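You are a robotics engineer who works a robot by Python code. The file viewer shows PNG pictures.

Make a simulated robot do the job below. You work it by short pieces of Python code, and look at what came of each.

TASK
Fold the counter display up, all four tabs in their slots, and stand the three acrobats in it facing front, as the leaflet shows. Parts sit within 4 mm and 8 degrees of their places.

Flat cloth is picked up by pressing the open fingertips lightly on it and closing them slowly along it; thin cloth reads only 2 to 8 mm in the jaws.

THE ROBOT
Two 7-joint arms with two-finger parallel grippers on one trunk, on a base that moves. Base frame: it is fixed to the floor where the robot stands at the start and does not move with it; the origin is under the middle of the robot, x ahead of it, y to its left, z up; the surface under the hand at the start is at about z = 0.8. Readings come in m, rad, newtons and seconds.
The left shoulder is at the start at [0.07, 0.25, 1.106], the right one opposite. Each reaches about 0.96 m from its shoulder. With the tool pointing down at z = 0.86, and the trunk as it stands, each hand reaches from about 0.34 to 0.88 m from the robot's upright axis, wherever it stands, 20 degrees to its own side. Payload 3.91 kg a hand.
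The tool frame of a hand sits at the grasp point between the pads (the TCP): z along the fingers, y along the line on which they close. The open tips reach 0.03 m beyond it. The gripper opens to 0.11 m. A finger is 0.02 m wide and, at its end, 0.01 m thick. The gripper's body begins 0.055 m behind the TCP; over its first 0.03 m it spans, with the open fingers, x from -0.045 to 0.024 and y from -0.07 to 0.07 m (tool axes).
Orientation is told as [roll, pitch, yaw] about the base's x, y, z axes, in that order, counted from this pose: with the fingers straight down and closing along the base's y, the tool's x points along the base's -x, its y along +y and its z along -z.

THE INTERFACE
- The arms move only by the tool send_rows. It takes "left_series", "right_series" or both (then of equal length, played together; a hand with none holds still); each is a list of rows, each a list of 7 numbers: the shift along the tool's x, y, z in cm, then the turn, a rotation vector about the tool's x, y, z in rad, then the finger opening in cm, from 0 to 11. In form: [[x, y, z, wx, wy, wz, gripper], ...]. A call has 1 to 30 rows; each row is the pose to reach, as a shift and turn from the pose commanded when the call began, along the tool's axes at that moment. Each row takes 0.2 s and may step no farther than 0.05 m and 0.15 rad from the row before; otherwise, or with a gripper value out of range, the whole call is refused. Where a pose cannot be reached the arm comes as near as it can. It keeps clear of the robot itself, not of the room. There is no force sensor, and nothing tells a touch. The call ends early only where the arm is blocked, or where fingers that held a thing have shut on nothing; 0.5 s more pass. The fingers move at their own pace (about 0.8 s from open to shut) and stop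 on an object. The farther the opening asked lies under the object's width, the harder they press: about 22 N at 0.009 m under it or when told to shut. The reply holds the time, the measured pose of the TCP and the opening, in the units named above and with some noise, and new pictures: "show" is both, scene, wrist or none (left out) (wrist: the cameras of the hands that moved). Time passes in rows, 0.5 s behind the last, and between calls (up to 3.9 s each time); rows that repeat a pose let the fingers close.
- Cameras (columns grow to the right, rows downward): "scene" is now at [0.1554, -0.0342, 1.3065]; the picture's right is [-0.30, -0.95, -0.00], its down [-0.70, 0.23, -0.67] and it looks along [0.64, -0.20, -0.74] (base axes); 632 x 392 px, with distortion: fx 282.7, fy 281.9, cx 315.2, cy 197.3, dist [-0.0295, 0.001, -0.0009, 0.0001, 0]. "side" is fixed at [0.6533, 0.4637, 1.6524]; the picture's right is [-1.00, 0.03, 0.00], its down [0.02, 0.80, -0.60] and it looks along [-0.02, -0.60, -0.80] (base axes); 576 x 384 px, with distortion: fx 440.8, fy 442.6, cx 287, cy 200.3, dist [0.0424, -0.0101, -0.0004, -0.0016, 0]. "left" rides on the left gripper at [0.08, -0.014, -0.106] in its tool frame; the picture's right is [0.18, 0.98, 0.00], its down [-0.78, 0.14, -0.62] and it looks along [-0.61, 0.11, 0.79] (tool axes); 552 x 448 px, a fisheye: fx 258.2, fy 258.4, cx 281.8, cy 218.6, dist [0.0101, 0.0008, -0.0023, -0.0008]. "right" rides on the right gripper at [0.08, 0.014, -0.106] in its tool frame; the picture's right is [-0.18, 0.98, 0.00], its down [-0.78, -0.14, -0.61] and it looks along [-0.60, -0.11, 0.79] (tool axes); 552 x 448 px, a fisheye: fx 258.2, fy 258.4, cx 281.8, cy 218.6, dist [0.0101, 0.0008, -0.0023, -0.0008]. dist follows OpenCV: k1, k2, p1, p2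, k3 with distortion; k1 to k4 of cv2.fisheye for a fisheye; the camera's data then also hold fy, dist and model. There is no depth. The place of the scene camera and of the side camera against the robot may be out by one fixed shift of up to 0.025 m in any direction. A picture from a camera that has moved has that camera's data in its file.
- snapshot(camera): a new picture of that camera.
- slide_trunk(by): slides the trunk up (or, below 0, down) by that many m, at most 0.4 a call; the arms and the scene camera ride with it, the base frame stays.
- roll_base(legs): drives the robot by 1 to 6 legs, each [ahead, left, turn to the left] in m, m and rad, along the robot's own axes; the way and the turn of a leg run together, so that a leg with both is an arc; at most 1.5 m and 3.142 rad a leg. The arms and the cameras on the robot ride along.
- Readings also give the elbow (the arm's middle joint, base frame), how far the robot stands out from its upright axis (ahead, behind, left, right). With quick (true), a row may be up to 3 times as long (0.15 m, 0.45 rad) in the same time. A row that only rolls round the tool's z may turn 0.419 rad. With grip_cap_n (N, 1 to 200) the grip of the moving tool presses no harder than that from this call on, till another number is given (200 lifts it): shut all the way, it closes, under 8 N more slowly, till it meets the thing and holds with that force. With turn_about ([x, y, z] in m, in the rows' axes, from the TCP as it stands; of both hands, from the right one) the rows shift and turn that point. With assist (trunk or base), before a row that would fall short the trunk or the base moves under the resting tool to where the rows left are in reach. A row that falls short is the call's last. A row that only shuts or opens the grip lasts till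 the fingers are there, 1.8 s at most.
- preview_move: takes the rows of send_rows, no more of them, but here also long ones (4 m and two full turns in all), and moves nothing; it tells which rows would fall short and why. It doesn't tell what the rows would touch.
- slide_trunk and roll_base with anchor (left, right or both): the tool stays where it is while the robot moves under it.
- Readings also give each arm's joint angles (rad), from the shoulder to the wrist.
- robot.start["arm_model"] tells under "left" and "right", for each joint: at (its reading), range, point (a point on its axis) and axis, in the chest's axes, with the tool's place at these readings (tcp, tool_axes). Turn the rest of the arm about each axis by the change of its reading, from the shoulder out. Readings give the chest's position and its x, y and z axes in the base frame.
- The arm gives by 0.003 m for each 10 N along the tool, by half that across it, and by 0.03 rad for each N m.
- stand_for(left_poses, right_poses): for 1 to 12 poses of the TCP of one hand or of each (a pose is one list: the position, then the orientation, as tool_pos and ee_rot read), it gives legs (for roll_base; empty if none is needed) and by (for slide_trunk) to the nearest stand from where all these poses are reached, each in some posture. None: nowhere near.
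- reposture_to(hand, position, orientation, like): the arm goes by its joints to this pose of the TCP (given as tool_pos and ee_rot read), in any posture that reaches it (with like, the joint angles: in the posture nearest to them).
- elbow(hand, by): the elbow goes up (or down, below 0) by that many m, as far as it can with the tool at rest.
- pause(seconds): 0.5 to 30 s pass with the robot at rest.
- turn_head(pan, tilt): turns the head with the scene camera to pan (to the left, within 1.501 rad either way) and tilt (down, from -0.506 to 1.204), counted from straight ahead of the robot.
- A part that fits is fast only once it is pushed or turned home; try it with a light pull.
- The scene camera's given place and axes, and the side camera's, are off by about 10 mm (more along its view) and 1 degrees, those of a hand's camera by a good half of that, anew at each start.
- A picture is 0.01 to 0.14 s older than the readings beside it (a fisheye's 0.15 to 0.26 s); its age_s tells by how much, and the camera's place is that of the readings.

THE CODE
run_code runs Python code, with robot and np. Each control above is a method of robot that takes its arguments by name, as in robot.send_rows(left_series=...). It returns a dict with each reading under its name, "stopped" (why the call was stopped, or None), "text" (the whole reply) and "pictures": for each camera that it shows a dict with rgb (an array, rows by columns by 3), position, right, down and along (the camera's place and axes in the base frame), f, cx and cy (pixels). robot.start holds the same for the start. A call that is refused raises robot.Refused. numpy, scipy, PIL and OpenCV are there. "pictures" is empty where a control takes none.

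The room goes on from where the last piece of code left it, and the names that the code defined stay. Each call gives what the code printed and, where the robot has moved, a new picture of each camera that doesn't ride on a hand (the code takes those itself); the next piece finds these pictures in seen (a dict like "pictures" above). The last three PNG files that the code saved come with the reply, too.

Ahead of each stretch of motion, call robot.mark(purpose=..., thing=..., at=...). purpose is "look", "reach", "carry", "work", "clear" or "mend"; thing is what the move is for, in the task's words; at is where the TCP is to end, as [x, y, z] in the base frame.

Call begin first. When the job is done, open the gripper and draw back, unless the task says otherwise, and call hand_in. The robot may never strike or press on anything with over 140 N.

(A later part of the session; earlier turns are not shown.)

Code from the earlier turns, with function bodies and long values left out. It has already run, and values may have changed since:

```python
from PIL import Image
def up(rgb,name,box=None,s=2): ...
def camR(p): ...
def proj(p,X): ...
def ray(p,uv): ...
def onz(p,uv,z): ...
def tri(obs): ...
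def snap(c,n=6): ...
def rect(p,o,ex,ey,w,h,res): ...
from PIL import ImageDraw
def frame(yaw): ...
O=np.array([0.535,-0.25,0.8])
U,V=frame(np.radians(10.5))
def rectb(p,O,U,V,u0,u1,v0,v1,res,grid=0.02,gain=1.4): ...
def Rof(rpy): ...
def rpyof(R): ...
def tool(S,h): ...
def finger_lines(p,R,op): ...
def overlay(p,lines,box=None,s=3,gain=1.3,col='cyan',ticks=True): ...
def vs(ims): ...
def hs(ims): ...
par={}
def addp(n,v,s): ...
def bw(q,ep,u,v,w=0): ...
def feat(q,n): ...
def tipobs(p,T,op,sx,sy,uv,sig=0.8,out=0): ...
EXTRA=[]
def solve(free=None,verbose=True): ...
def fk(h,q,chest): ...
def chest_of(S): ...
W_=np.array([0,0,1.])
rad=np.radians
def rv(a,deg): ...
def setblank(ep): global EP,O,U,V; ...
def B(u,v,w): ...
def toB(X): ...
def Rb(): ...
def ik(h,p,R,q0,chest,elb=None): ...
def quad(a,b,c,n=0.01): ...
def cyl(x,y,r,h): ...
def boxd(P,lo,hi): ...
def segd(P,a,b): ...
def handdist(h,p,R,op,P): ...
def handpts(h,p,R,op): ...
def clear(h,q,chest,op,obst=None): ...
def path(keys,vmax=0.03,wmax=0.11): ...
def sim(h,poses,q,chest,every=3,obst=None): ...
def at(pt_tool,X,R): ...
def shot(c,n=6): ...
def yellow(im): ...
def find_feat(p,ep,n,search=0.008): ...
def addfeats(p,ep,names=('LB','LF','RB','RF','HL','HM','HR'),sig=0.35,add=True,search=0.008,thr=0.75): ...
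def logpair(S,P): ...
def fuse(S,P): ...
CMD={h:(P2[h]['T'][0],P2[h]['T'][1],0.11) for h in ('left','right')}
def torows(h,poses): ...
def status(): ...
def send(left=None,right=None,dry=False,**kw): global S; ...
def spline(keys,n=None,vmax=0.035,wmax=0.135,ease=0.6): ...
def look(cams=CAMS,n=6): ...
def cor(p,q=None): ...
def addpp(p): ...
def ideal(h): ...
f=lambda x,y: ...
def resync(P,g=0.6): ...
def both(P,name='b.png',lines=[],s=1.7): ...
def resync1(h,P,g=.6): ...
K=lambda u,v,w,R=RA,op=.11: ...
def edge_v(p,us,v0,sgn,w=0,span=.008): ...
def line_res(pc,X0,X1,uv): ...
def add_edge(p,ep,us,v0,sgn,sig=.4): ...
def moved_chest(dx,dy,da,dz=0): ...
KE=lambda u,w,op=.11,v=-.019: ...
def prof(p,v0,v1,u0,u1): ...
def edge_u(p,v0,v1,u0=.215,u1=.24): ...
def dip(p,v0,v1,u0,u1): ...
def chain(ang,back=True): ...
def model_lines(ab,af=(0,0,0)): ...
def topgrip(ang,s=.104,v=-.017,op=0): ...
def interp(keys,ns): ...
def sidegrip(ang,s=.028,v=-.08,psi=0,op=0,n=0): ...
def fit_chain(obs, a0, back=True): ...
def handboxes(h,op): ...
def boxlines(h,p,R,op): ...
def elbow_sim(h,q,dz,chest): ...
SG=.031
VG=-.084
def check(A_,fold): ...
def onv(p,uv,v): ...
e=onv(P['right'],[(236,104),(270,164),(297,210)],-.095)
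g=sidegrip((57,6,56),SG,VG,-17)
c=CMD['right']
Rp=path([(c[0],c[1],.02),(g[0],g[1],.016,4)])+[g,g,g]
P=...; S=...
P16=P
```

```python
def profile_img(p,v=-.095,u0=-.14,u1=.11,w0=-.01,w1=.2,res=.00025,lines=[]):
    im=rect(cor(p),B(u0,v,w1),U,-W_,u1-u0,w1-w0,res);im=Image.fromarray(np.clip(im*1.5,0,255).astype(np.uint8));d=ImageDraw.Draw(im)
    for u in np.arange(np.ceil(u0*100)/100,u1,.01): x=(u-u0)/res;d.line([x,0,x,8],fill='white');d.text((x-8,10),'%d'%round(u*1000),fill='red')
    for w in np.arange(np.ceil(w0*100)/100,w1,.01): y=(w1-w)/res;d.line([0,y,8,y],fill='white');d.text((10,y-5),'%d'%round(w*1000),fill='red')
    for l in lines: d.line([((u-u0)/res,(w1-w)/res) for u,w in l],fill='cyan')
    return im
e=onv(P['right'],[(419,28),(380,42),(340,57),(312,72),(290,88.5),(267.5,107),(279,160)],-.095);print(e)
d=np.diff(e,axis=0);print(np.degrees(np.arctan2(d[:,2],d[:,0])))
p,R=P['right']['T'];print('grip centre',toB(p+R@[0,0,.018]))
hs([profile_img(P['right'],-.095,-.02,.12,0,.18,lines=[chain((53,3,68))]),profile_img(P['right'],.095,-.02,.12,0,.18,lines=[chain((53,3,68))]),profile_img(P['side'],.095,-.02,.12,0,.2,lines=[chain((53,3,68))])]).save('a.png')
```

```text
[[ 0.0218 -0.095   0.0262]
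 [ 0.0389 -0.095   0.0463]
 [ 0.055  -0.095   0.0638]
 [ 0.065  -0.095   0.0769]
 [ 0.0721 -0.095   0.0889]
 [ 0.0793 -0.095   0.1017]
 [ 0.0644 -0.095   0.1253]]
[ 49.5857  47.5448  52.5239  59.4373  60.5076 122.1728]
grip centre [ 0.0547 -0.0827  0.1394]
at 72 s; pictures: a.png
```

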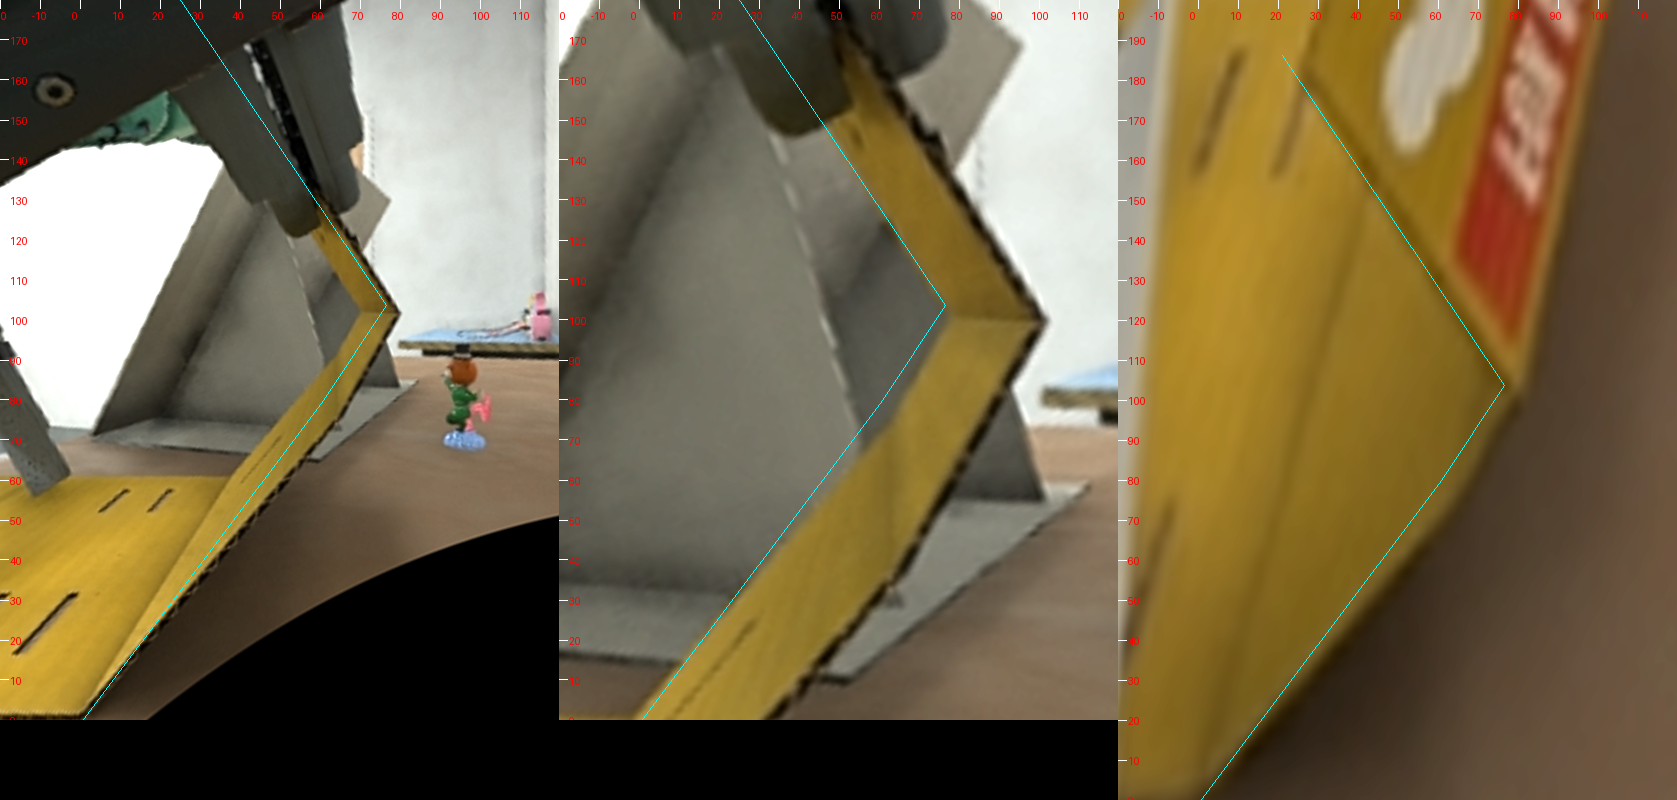

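```python
SG=.044
keysB=[(49.5,12,60,-17),(52,40,64,-3),(55,70,62,12),(57,100,56,26),(58,122,51,32)]
A_=interp(keysB,[6,5,5,4])
fold=[sidegrip(a[:3],SG,VG,a[3]) for a in A_]
check(A_[1::2],fold[1::2]);print(toB(CMD['right'][0]),toB(sidegrip(keysB[0][:3],SG,VG,-17)[0]),toB(fold[0][0]))
q=sim('right',fold,S['right_joint angles'],chest_of(S),4)
robot.mark(purpose='work',thing='counter display: fold panel 2 over',at=list(map(float,fold[-1][0])))
if min(handpts('right',*k)[:,2].min() for k in fold)>.818:
    send(None,fold,grip_cap_n=200)
P=look();P17=P;both(P,lines=model_lines((58,122,51)))
profile_img(P['right'],-.095,-.12,.1,-.01,.13,lines=[chain((58,122,51))]).save('a.png')
```

```text
[ 50.  21.  61. -12.] tip [  5. 177.] hands 0.135 low 0.055 card-left 0.084
[51. 31. 63. -8.] tip [-14. 164.] hands 0.127 low 0.052 card-left 0.084
[52. 40. 64. -3.] tip [-30. 148.] hands 0.118 low 0.054 card-left 0.081
[53. 52. 63.  3.] tip [-45. 128.] hands 0.108 low 0.055 card-left 0.058
[54. 64. 62.  9.] tip [-55. 105.] hands 0.101 low 0.048 card-left 0.044
[55. 76. 61. 15.] tip [-60.  83.] hands 0.095 low 0.038 card-left 0.045
[56. 88. 58. 20.] tip [-60.  61.] hands 0.086 low 0.032 card-left 0.046
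[ 57. 100.  56.  26.] tip [-56.  40.] hands 0.080 low 0.029 card-left 0.039
[ 58. 111.  54.  29.] tip [-49.  23.] hands 0.075 low 0.028 card-left 0.036
[ 58. 122.  51.  32.] tip [-39.   7.] hands 0.072 low 0.030 card-left 0.044
[ 0.0503 -0.1012  0.1411] [ 0.0533 -0.1012  0.1431] [ 0.0468 -0.1014  0.1414]
0 [ 0.588 -0.367  0.943] [ 0.74  0.95 -1.12  1.58 -0.51  0.8   0.75] err 0.00 elb [ 0.32 -0.79  1.08] ('lid', np.float64(0.085))
4 [ 0.566 -0.372  0.931] [ 0.57  0.89 -0.95  1.52 -0.46  0.98  0.25] err 0.00 elb [ 0.3  -0.78  1.04] ('lid', np.float64(0.074))
8 [ 0.548 -0.375  0.913] [ 0.55  0.8  -0.89  1.4  -0.52  1.24 -0.19] err 0.00 elb [ 0.3  -0.75  1.01] ('lid', np.float64(0.05))
12 [ 0.54  -0.376  0.892] [ 0.6   0.74 -0.9   1.31 -0.69  1.43 -0.53] err 0.00 elb [ 0.32 -0.73  1.01] ('lid', np.float64(0.056))
16 [ 0.539 -0.375  0.872] [ 0.65  0.72 -0.93  1.3  -0.88  1.47 -0.8 ] err 0.00 elb [ 0.34 -0.72  1.02] ('lid', np.float64(0.067))
19 [ 0.543 -0.373  0.859] [ 0.66  0.73 -0.94  1.35 -1.01  1.41 -0.96] err 0.00 elb [ 0.34 -0.72  1.02] ('lid', np.float64(0.073))
t 76.4 rows 20 stopped None chest [-0.0165, -0.2799, 1.2555]
["right joints allow a turn about the tool's z of: [4.712, -2.094]"]
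left B [-105.8    2.7   31.1] err mm [ 0.9 -1.   7.3] deg [ 0.  -0.7  0.4] op 0.1102 q [1.29, -0.01, -2.047, 1.834, -2.482, 1.468, -1.026] elb [0.3784, 0.0287, 1.1378] ('leaflet', np.float64(0.086))
right B [   3.3 -101.6   55.7] err mm [ 1.2 -2.3 -1.7] deg [ 0.5 -0.1  0. ] op 0.0016 q [0.656, 0.733, -0.93, 1.354, -1.009, 1.41, -0.962] elb [0.3361, -0.7271, 1.019] ('lid', np.float64(0.074))
at 76 s; pictures: scene, side, b.png, a.png
```

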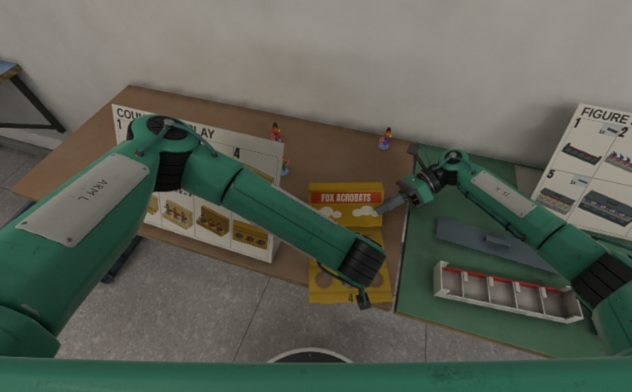

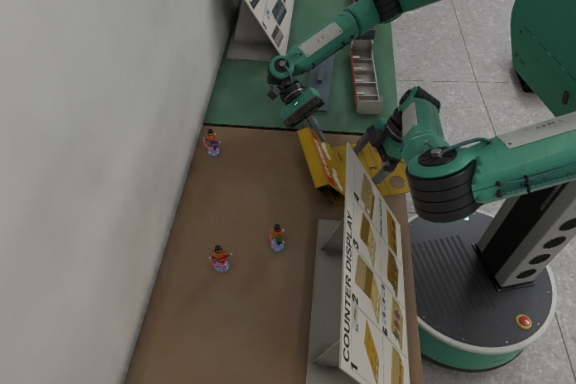

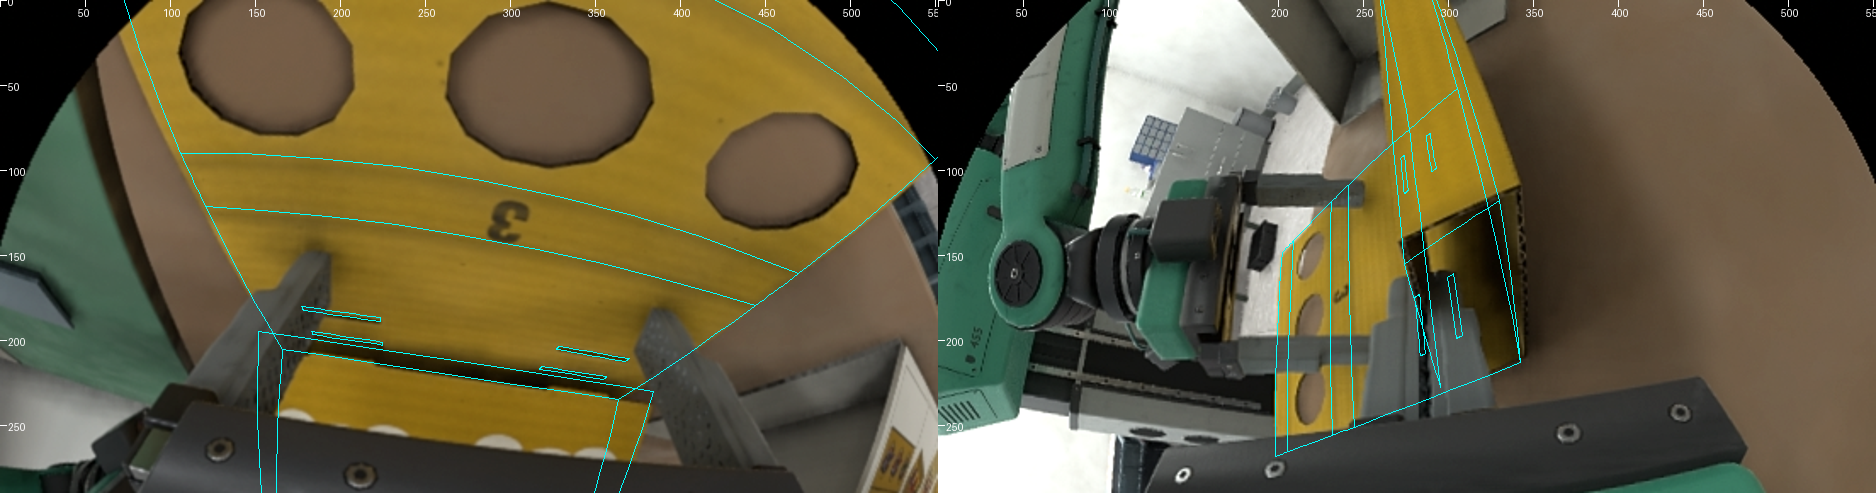

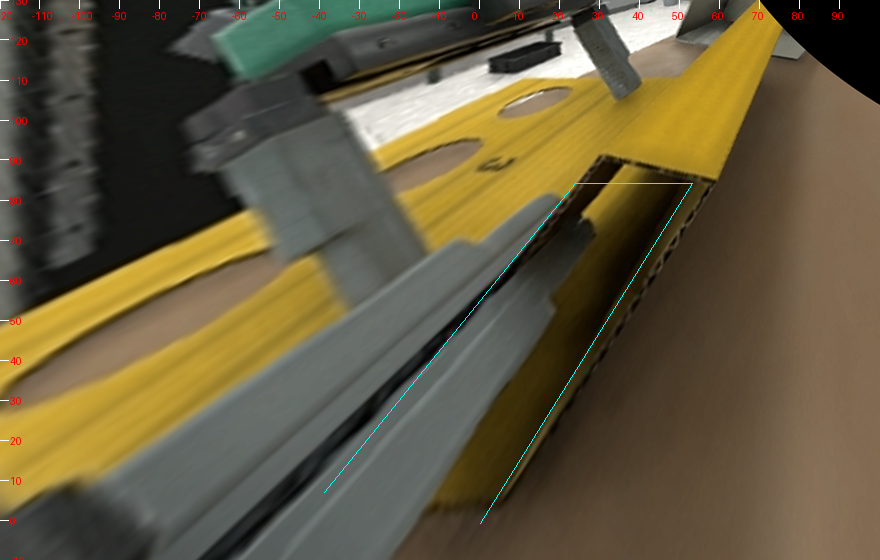

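```python
def hole_pts(p,ep,n):
    # outer rim of a 12-sided hole, sampled on its flats
    pc=cor(p);u,v=feat(par,n);U,V=frame(par[ep][2]);c=bw(par,ep,u,v);out=[]
    for k in range(12):
        a=rad(30*k);d=U*np.cos(a)+V*np.sin(a);t=np.cross(W_,d)
        im=rect(pc,c+d*.0265-t*.002,-d,t,.012,.004,.0001)
        if im.min(axis=(0,1)).max()<4: continue
        y=yellow(im).mean(0);m=(y[:15].mean()+y.min())/2
        if y[:15].mean()-y.min()<35: continue
        j=np.argmax(y<m)
        if j<5: continue
        r=.0265-(j-1+(y[j-1]-m)/(y[j-1]-y[j]))*.0001;uv=proj(pc,c+d*r)
        if min(uv)>4: out.append((a,uv))
    return out
def add_holes(p,ep,names=('HL','HM','HR'),sig=.7):
    for n in names:
        o=hole_pts(p,ep,n)
        if len(o)<4: continue
        aa=np.array([a for a,_ in o]);uv=np.array([x for _,x in o])
        def f(q,C,n=n,aa=aa,uv=uv):
            pc=C(p);X=onz(pc,uv,q['zt'][0]);c=bw(q,ep,*feat(q,n));a=aa+q[ep][2]
            return ((X[:,0]-c[0])*np.cos(a)+(X[:,1]-c[1])*np.sin(a)-.0206)/np.linalg.norm(c-pc['position'])*pc['f']/sig
        EXTRA.append(f)
def refit(P,ep,guess=(0,0,0),slots=('LF',)):
    addp(ep,par[EP]+np.r_[(guess[0]*U+guess[1]*V)[:2],rad(guess[2])],.05);old=par[EP].copy()
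    add_holes(P['left'],ep);addfeats(P['left'],ep,slots,thr=.7,search=.004);addpp(P['left'])
    solve([ep,P['left']['pp']],verbose=False);d=par[ep]-old
    print(ep,par[ep],'moved',d[:2]@U[:2],d[:2]@V[:2],np.degrees(d[2]),par[P['left']['pp']]);setblank(ep)
refit(P,'b5',(0,.002,1))
ML=model_lines((56,113,60))
hs([Image.fromarray(rectb(cor(P['left']),O,U,V,-0.2,0.01,-0.11,0.11,0.0003,grid=.01)),profile_img(P['right'],-.095,-.06,.1,-.01,.13,lines=[chain((56,113,60))])]).save('a.png')
vs([overlay(cor(P['left']),ML,(140,170,400,270),5),hs([overlay(cor(P['side']),ML,(290,110,360,215),6),overlay(cor(P['scene']),ML,(295,170,400,250),7)])]).save('b.png')
p,R=P['right']['T'];print('grip centre',toB(p+R@[0,0,.018]))
```

```text
b5 [ 0.5237 -0.2748  0.1982] moved 0.00038996816285192767 0.0009945863623186987 1.0170824441620439 [-0.      0.     -0.0009  0.0007 -0.0012 -0.    ]
grip centre [-0.0051 -0.0876  0.0488]
at 76 s; pictures: a.png, b.png
```

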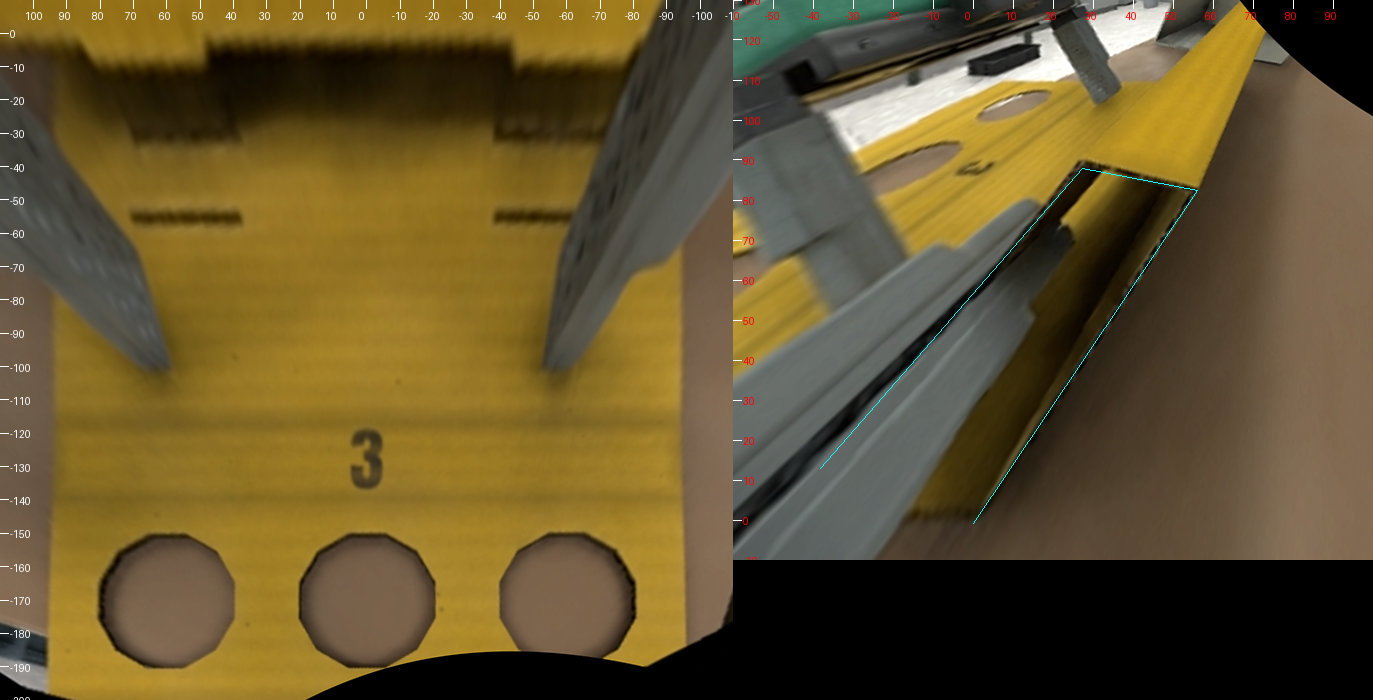

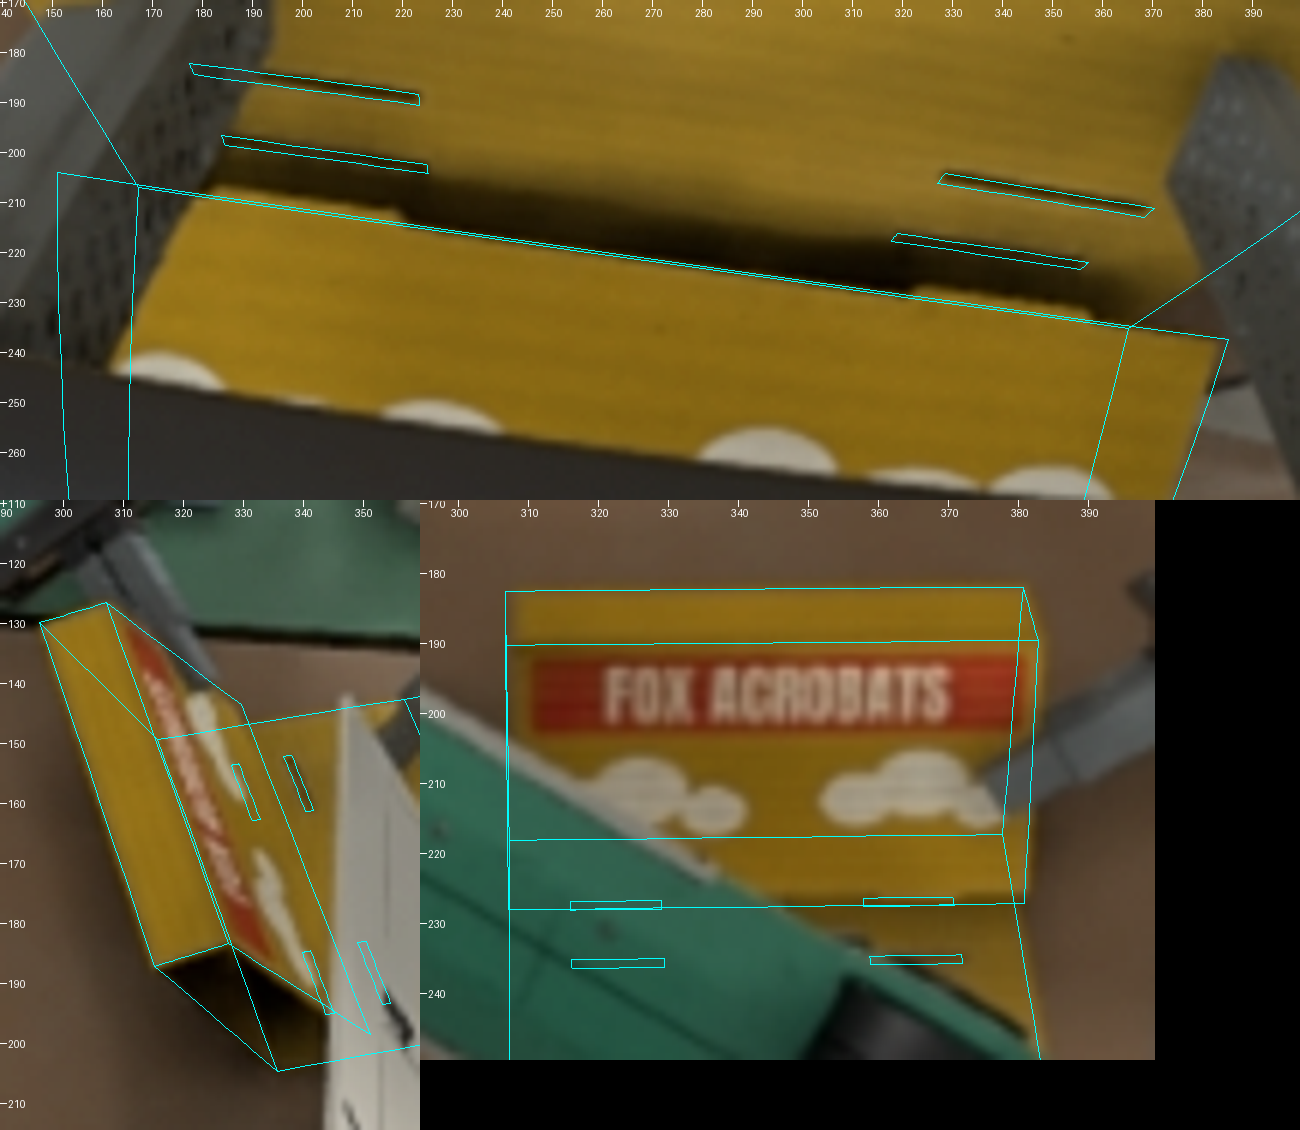

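```python
SG=.051;VG=-.0865
resync1('right',P,.4)
keysB=[(56,113,61,32),(57,121,52,32),(78,92,81,32),(100,68,108,32),(124,43,136,32),(108,59,119,32),(90,77,103,32)]
A_=interp(keysB,[2,4,4,5,3,3])
fold=[sidegrip(a[:3],SG,VG,a[3]) for a in A_]
LH=handpts('left',*P['left']['T'],.11)
check(A_[::2],fold[::2]);print(toB(CMD['right'][0]),toB(sidegrip(keysB[0][:3],SG,VG,32)[0]),toB(fold[0][0]))
q=sim('right',fold,S['right_joint angles'],chest_of(S),2)
```

```text
[ 56. 117.  56.  32.] tip [-38.  10.] hands 0.070 low 0.025 card-left 0.045
[ 62. 114.  59.  32.] tip [-39.   8.] hands 0.065 low 0.031 card-left 0.043
[73. 99. 74. 32.] tip [-40.   8.] hands 0.060 low 0.036 card-left 0.042
[84. 86. 88. 32.] tip [-39.   7.] hands 0.055 low 0.039 card-left 0.043
[ 94.  74. 101.  32.] tip [-37.   5.] hands 0.049 low 0.041 card-left 0.046
[105.  63. 114.  32.] tip [-35.   5.] hands 0.044 low 0.037 card-left 0.044
[114.  53. 125.  32.] tip [-32.   5.] hands 0.038 low 0.034 card-left 0.030
[124.  43. 136.  32.] tip [-30.   5.] hands 0.030 low 0.030 card-left 0.022
[113.  54. 125.  32.] tip [-32.   5.] hands 0.039 low 0.034 card-left 0.031
[102.  65. 114.  32.] tip [-31.   6.] hands 0.048 low 0.039 card-left 0.049
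[ 90.  77. 103.  32.] tip [-29.   6.] hands 0.056 low 0.042 card-left 0.054
[ 0.0002 -0.1014  0.0569] [ 0.0006 -0.1018  0.0561] [-0.0005 -0.1018  0.0543]
0 [ 0.543 -0.375  0.856] [ 0.67  0.72 -0.94  1.32 -1.01  1.44 -0.95] err 0.00 elb [ 0.34 -0.72  1.02] ('lid', np.float64(0.07))
2 [ 0.538 -0.376  0.857] [ 0.64  0.75 -0.93  1.39 -1.04  1.38 -0.99] err 0.00 elb [ 0.33 -0.73  1.02] ('lid', np.float64(0.071))
4 [ 0.528 -0.378  0.863] [ 0.59  0.8  -0.9   1.51 -1.09  1.27 -1.09] err 0.00 elb [ 0.31 -0.75  1.02] ('lid', np.float64(0.076))
6 [ 0.518 -0.38   0.865] [ 0.53  0.86 -0.86  1.62 -1.15  1.14 -1.2 ] err 0.00 elb [ 0.29 -0.77  1.03] ('lid', np.float64(0.08))
8 [ 0.508 -0.382  0.865] [ 0.44  0.9  -0.82  1.72 -1.21  1.   -1.35] err 0.00 elb [ 0.27 -0.79  1.03] ('tray', np.float64(0.067))
10 [ 0.499 -0.384  0.863] [ 0.36  0.94 -0.78  1.8  -1.26  0.86 -1.5 ] err 0.00 elb [ 0.25 -0.8   1.03] ('tray', np.float64(0.049))
12 [ 0.49  -0.385  0.86 ] [ 0.27  0.95 -0.73  1.85 -1.28  0.74 -1.67] err 0.00 elb [ 0.23 -0.81  1.03] ('tray', np.float64(0.031))
14 [ 0.483 -0.387  0.856] [ 0.16  0.95 -0.67  1.89 -1.28  0.64 -1.87] err 0.00 elb [ 0.21 -0.81  1.02] ('tray', np.float64(0.016))
16 [ 0.492 -0.385  0.861] [ 0.27  0.95 -0.73  1.85 -1.28  0.75 -1.65] err 0.00 elb [ 0.23 -0.81  1.02] ('tray', np.float64(0.033))
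18 [ 0.503 -0.383  0.865] [ 0.37  0.93 -0.78  1.79 -1.26  0.88 -1.48] err 0.00 elb [ 0.25 -0.8   1.03] ('tray', np.float64(0.053))
20 [ 0.516 -0.38   0.866] [ 0.46  0.89 -0.81  1.7  -1.22  1.01 -1.35] err 0.00 elb [ 0.28 -0.78  1.03] ('tray', np.float64(0.074))
at 76 s; pictures: none, as the robot has not moved
```

```python
keysB=[(56,113,61,32),(57,121,52,32),(78,92,81,32),(100,67,109,32),(123,42,136,32),(108,58,120,32),(90,77,103,32)]
A_=interp(keysB,[2,4,4,5,3,4]);A_.insert(14,A_[14]);A_.insert(1,A_[1])
fold=[sidegrip(a[:3],SG,VG,a[3]) for a in A_]
robot.mark(purpose='work',thing='counter display: crease the back box and bring its tabs to the slots',at=list(map(float,fold[-1][0])))
send(None,fold)
P=look();P18=P
refit(P,'b6')
ML=model_lines((90,77,103))
hs([Image.fromarray(rectb(cor(P['left']),O,U,V,-0.2,0.01,-0.11,0.11,0.0003,grid=.01)),profile_img(P['right'],-.095,-.08,.05,-.01,.13,lines=[chain((90,77,103))])]).save('a.png')
vs([overlay(cor(P['left']),ML,(140,170,400,270),5),overlay(cor(P['right']),ML,(150,80,400,260),4)]).save('b.png')
p,R=P['right']['T'];print('grip centre',toB(p+R@[0,0,.018]))
```

```text
t 81.5 rows 24 stopped None chest [-0.016, -0.2801, 1.2559]
["right joints allow a turn about the tool's z of: [5.411, -1.571]"]
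left B [-108.     3.3   31.3] err mm [-0.9 -1.3  7.5] deg [ 0.1 -0.7  0.2] op 0.1102 q [1.29, -0.009, -2.049, 1.834, -2.482, 1.464, -1.03] elb [0.3784, 0.0287, 1.1378] ('leaflet', np.float64(0.086))
right B [ -28.6 -102.6   65.1] err mm [-0.  -0.8  0.6] deg [-0.   0.2  0.1] op 0.001 q [0.469, 0.902, -0.834, 1.719, -1.211, 0.998, -1.339] elb [0.2783, -0.7868, 1.0322] ('tray', np.float64(0.074))
b6 [ 0.5222 -0.2743  0.196 ] moved -0.0013858014578192574 0.0007607301641856351 -0.12686333916726208 [ 0.     -0.     -0.0012  0.0001 -0.0018  0.    ]
grip centre [-0.0285 -0.0886  0.0552]
at 82 s; pictures: scene, side, a.png, b.png
```

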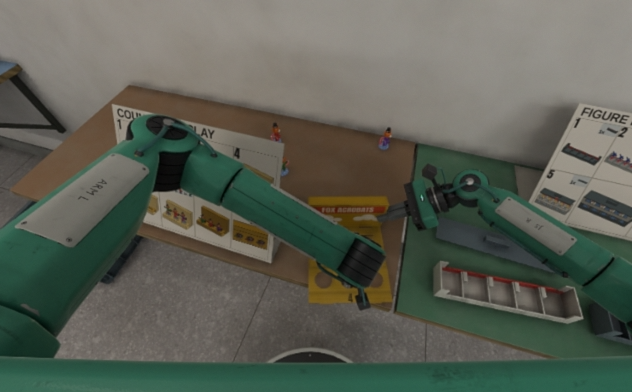

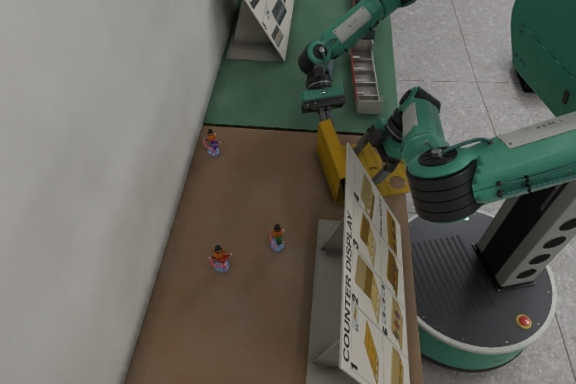

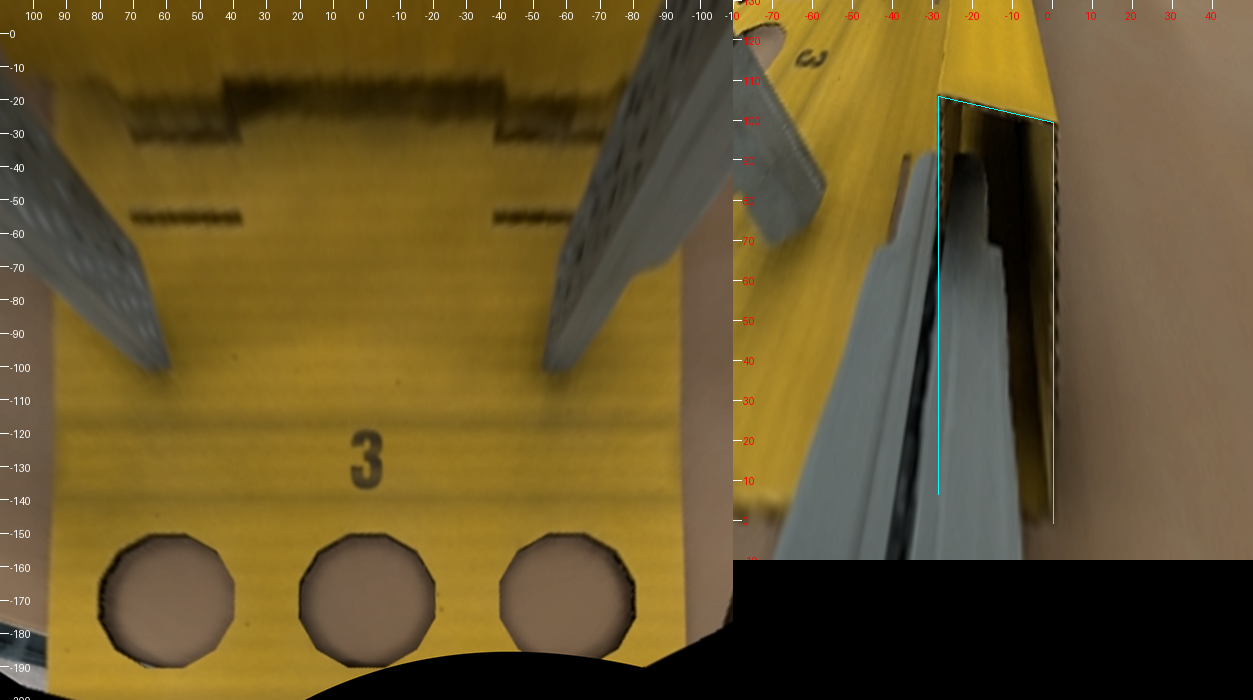

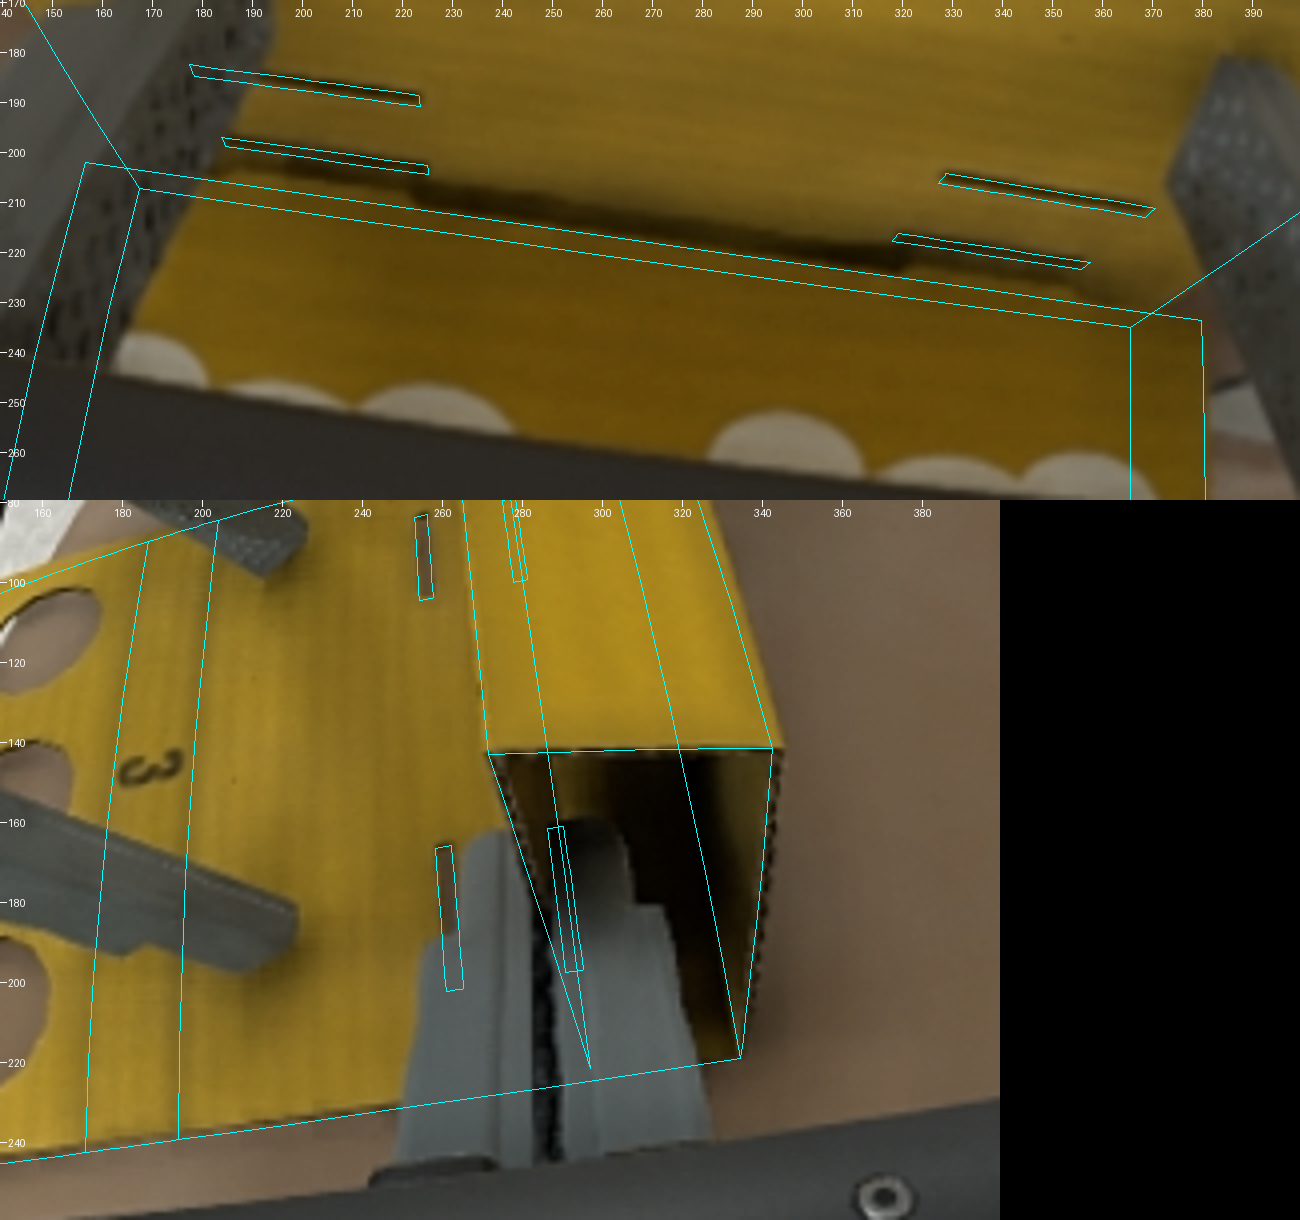

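```python
def shift(h,du=0,dv=0,dw=0,op=None,base=None):
    c=base or CMD[h];return (c[0]+U*du+V*dv+W_*dw,c[1],c[2] if op is None else op)
print(dip(P['right'],-.07,-.04,-.064,-.047),dip(P['right'],.04,.07,-.064,-.045))
Rp=[shift('right',-.001,0,-.002),shift('right',-.001,0,-.004),shift('right',-.001,0,-.0055),shift('right',-.001,0,-.0068),shift('right',-.001,0,-.007)]
robot.mark(purpose='work',thing='counter display: rear tabs into their slots',at=list(map(float,Rp[-1][0])))
send(None,Rp)
P=look();P19=P
vs([overlay(cor(Q['left']),[],(160,175,390,250),7,gain=2) for Q in (P18,P19)]).save('a.png')
hs([overlay(cor(P['right']),model_lines((90,90,90)),(200,80,370,260),4),profile_img(P['right'],-.095,-.08,.05,-.01,.13,lines=[chain((90,90,90))])]).save('b.png')
p,R=P['right']['T'];print('grip centre',toB(p+R@[0,0,.018]))
```

```text
-49.8 -53.6
t 82.6 rows 5 stopped None chest [-0.0165, -0.2802, 1.2559]
["right joints allow a turn about the tool's z of: [5.411, -1.571]"]
left B [-106.6    2.4   31.3] err mm [-0.9 -1.2  7.5] deg [ 0.1 -0.7  0.2] op 0.1102 q [1.29, -0.009, -2.049, 1.834, -2.482, 1.464, -1.03] elb [0.3784, 0.0287, 1.1378] ('leaflet', np.float64(0.086))
right B [ -26.2 -103.5   58.1] err mm [ 1.7 -0.9  0.6] deg [-0.1  0.2 -0.1] op 0.001 q [0.464, 0.894, -0.836, 1.703, -1.211, 0.998, -1.353] elb [0.2747, -0.7879, 1.0249] ('tray', np.float64(0.071))
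grip centre [-0.0278 -0.0881  0.0483]
at 83 s; pictures: scene, side, a.png, b.png
```

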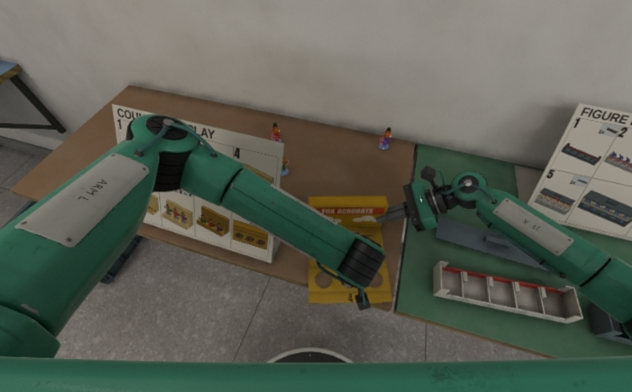

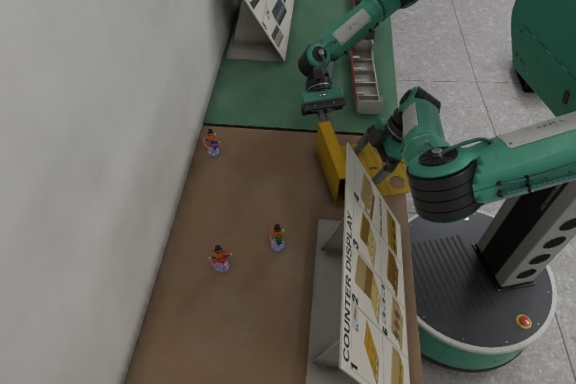

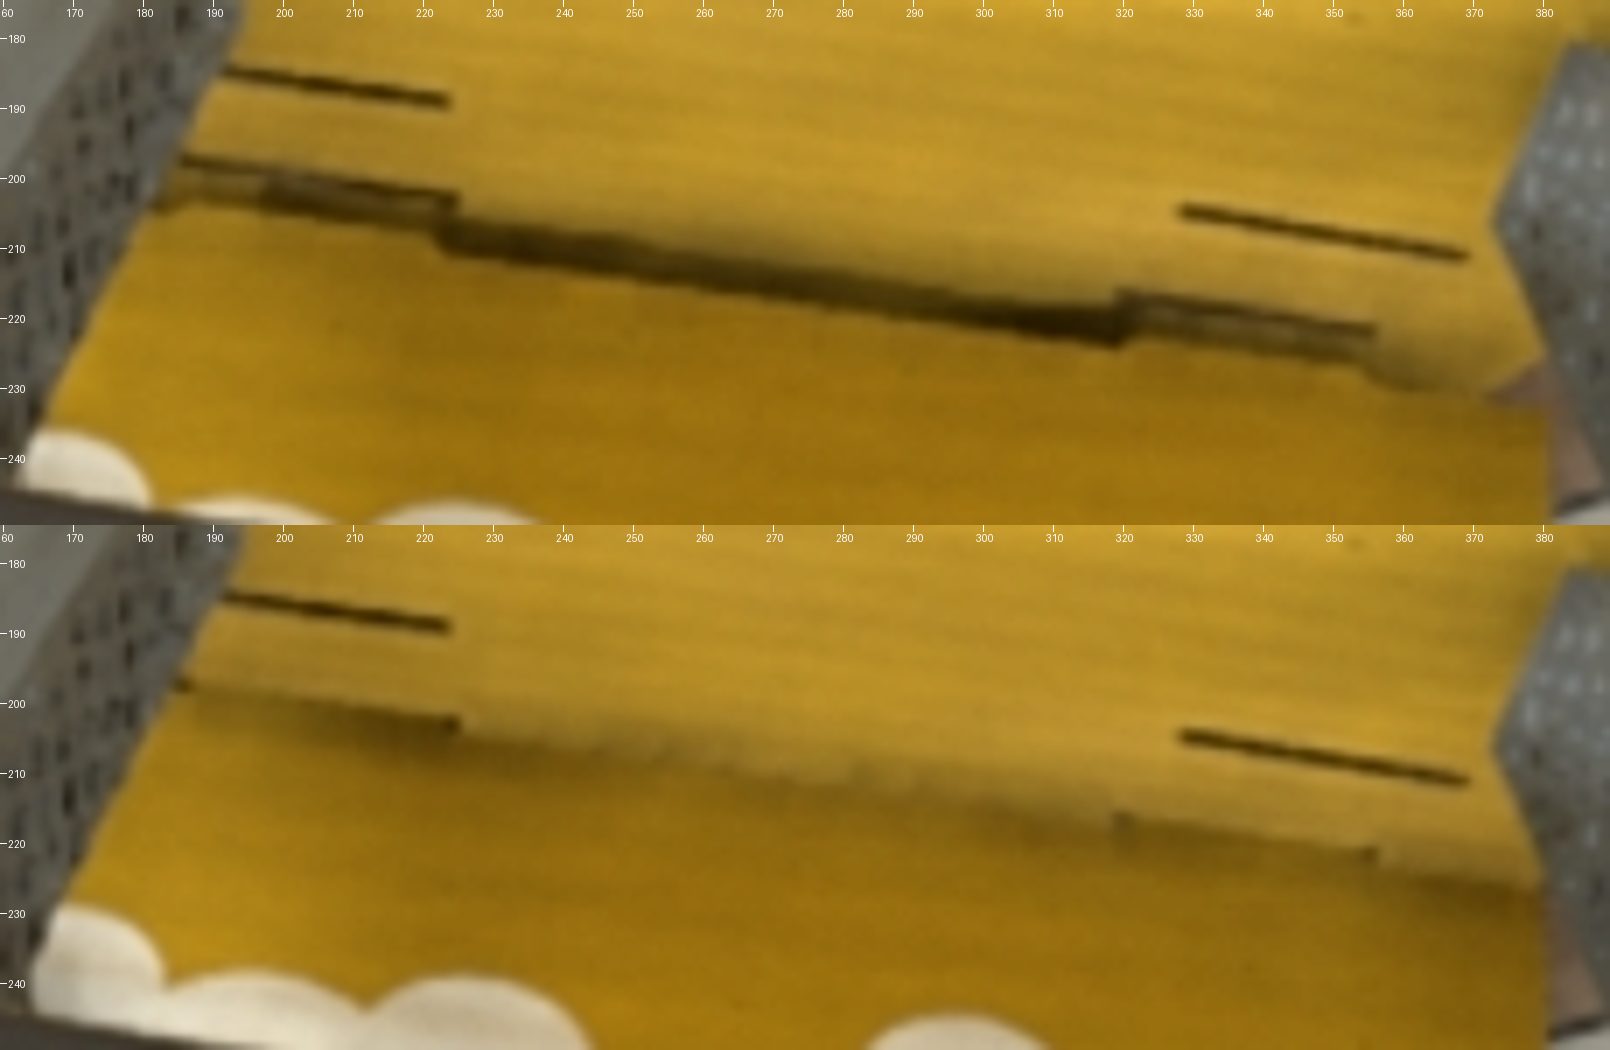

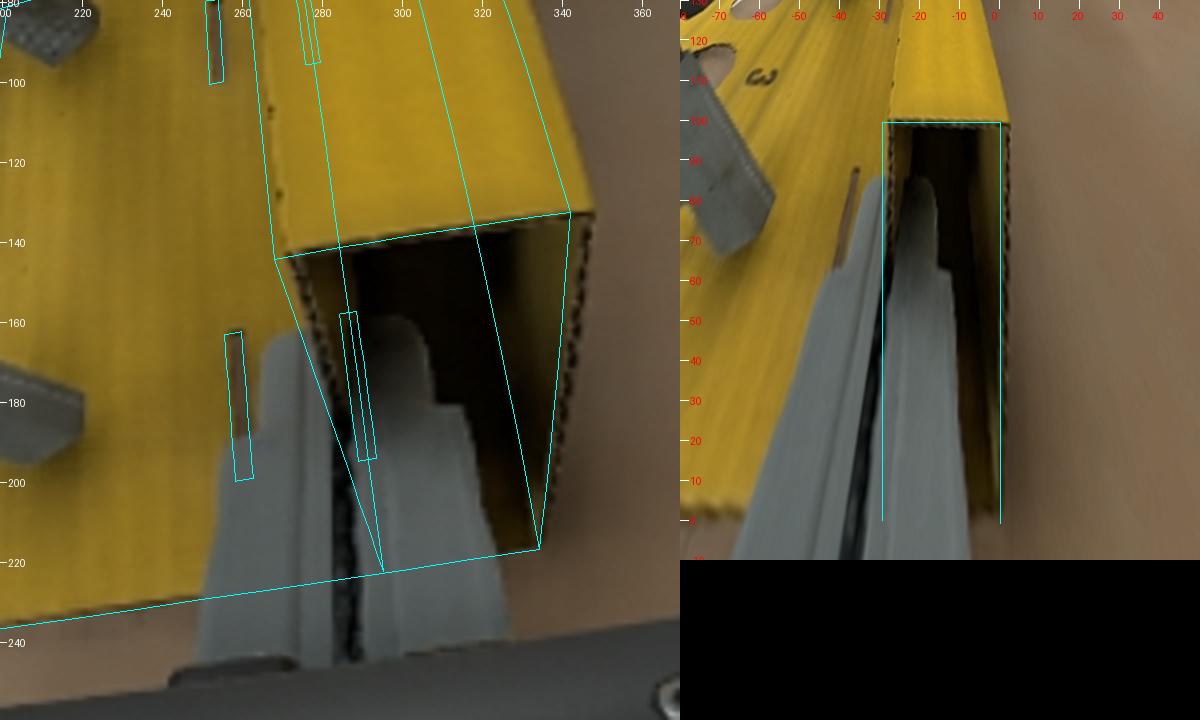

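```python
seat=CMD['right']
Rp=[shift('right',-.0005,0,d) for d in (-.002,-.004,-.0045,-.0045,-.002,0,.0015,.003)]
robot.mark(purpose='work',thing='counter display: press the rear tabs home and try them',at=list(map(float,Rp[-1][0])))
send(None,Rp)
P=look();P20=P
vs([overlay(cor(Q['left']),[],(160,175,390,250),7,gain=2) for Q in (P19,P20)]).save('a.png')
hs([overlay(cor(P['right']),model_lines((90,90,90)),(200,80,370,260),4),profile_img(P['right'],-.095,-.08,.05,-.01,.13,lines=[chain((90,90,90))])]).save('b.png')
p,R=P['right']['T'];print('grip centre',toB(p+R@[0,0,.018]))
```

```text
t 84.5 rows 8 stopped None chest [-0.016, -0.2802, 1.2558]
["right joints allow a turn about the tool's z of: [5.411, -1.571]"]
left B [-106.4    2.5   31.4] err mm [-0.8 -1.1  7.6] deg [ 0.1 -0.7  0.3] op 0.1102 q [1.29, -0.009, -2.049, 1.834, -2.482, 1.466, -1.03] elb [0.3784, 0.0287, 1.1378] ('leaflet', np.float64(0.086))
right B [ -28.7 -103.6   59.8] err mm [-0.3 -1.  -0.7] deg [-0.1  0.2  0. ] op 0.001 q [0.464, 0.895, -0.836, 1.707, -1.213, 0.997, -1.351] elb [0.2775, -0.7862, 1.0271] ('tray', np.float64(0.071))
grip centre [-0.0288 -0.088   0.0499]
at 84 s; pictures: scene, side, a.png, b.png
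```

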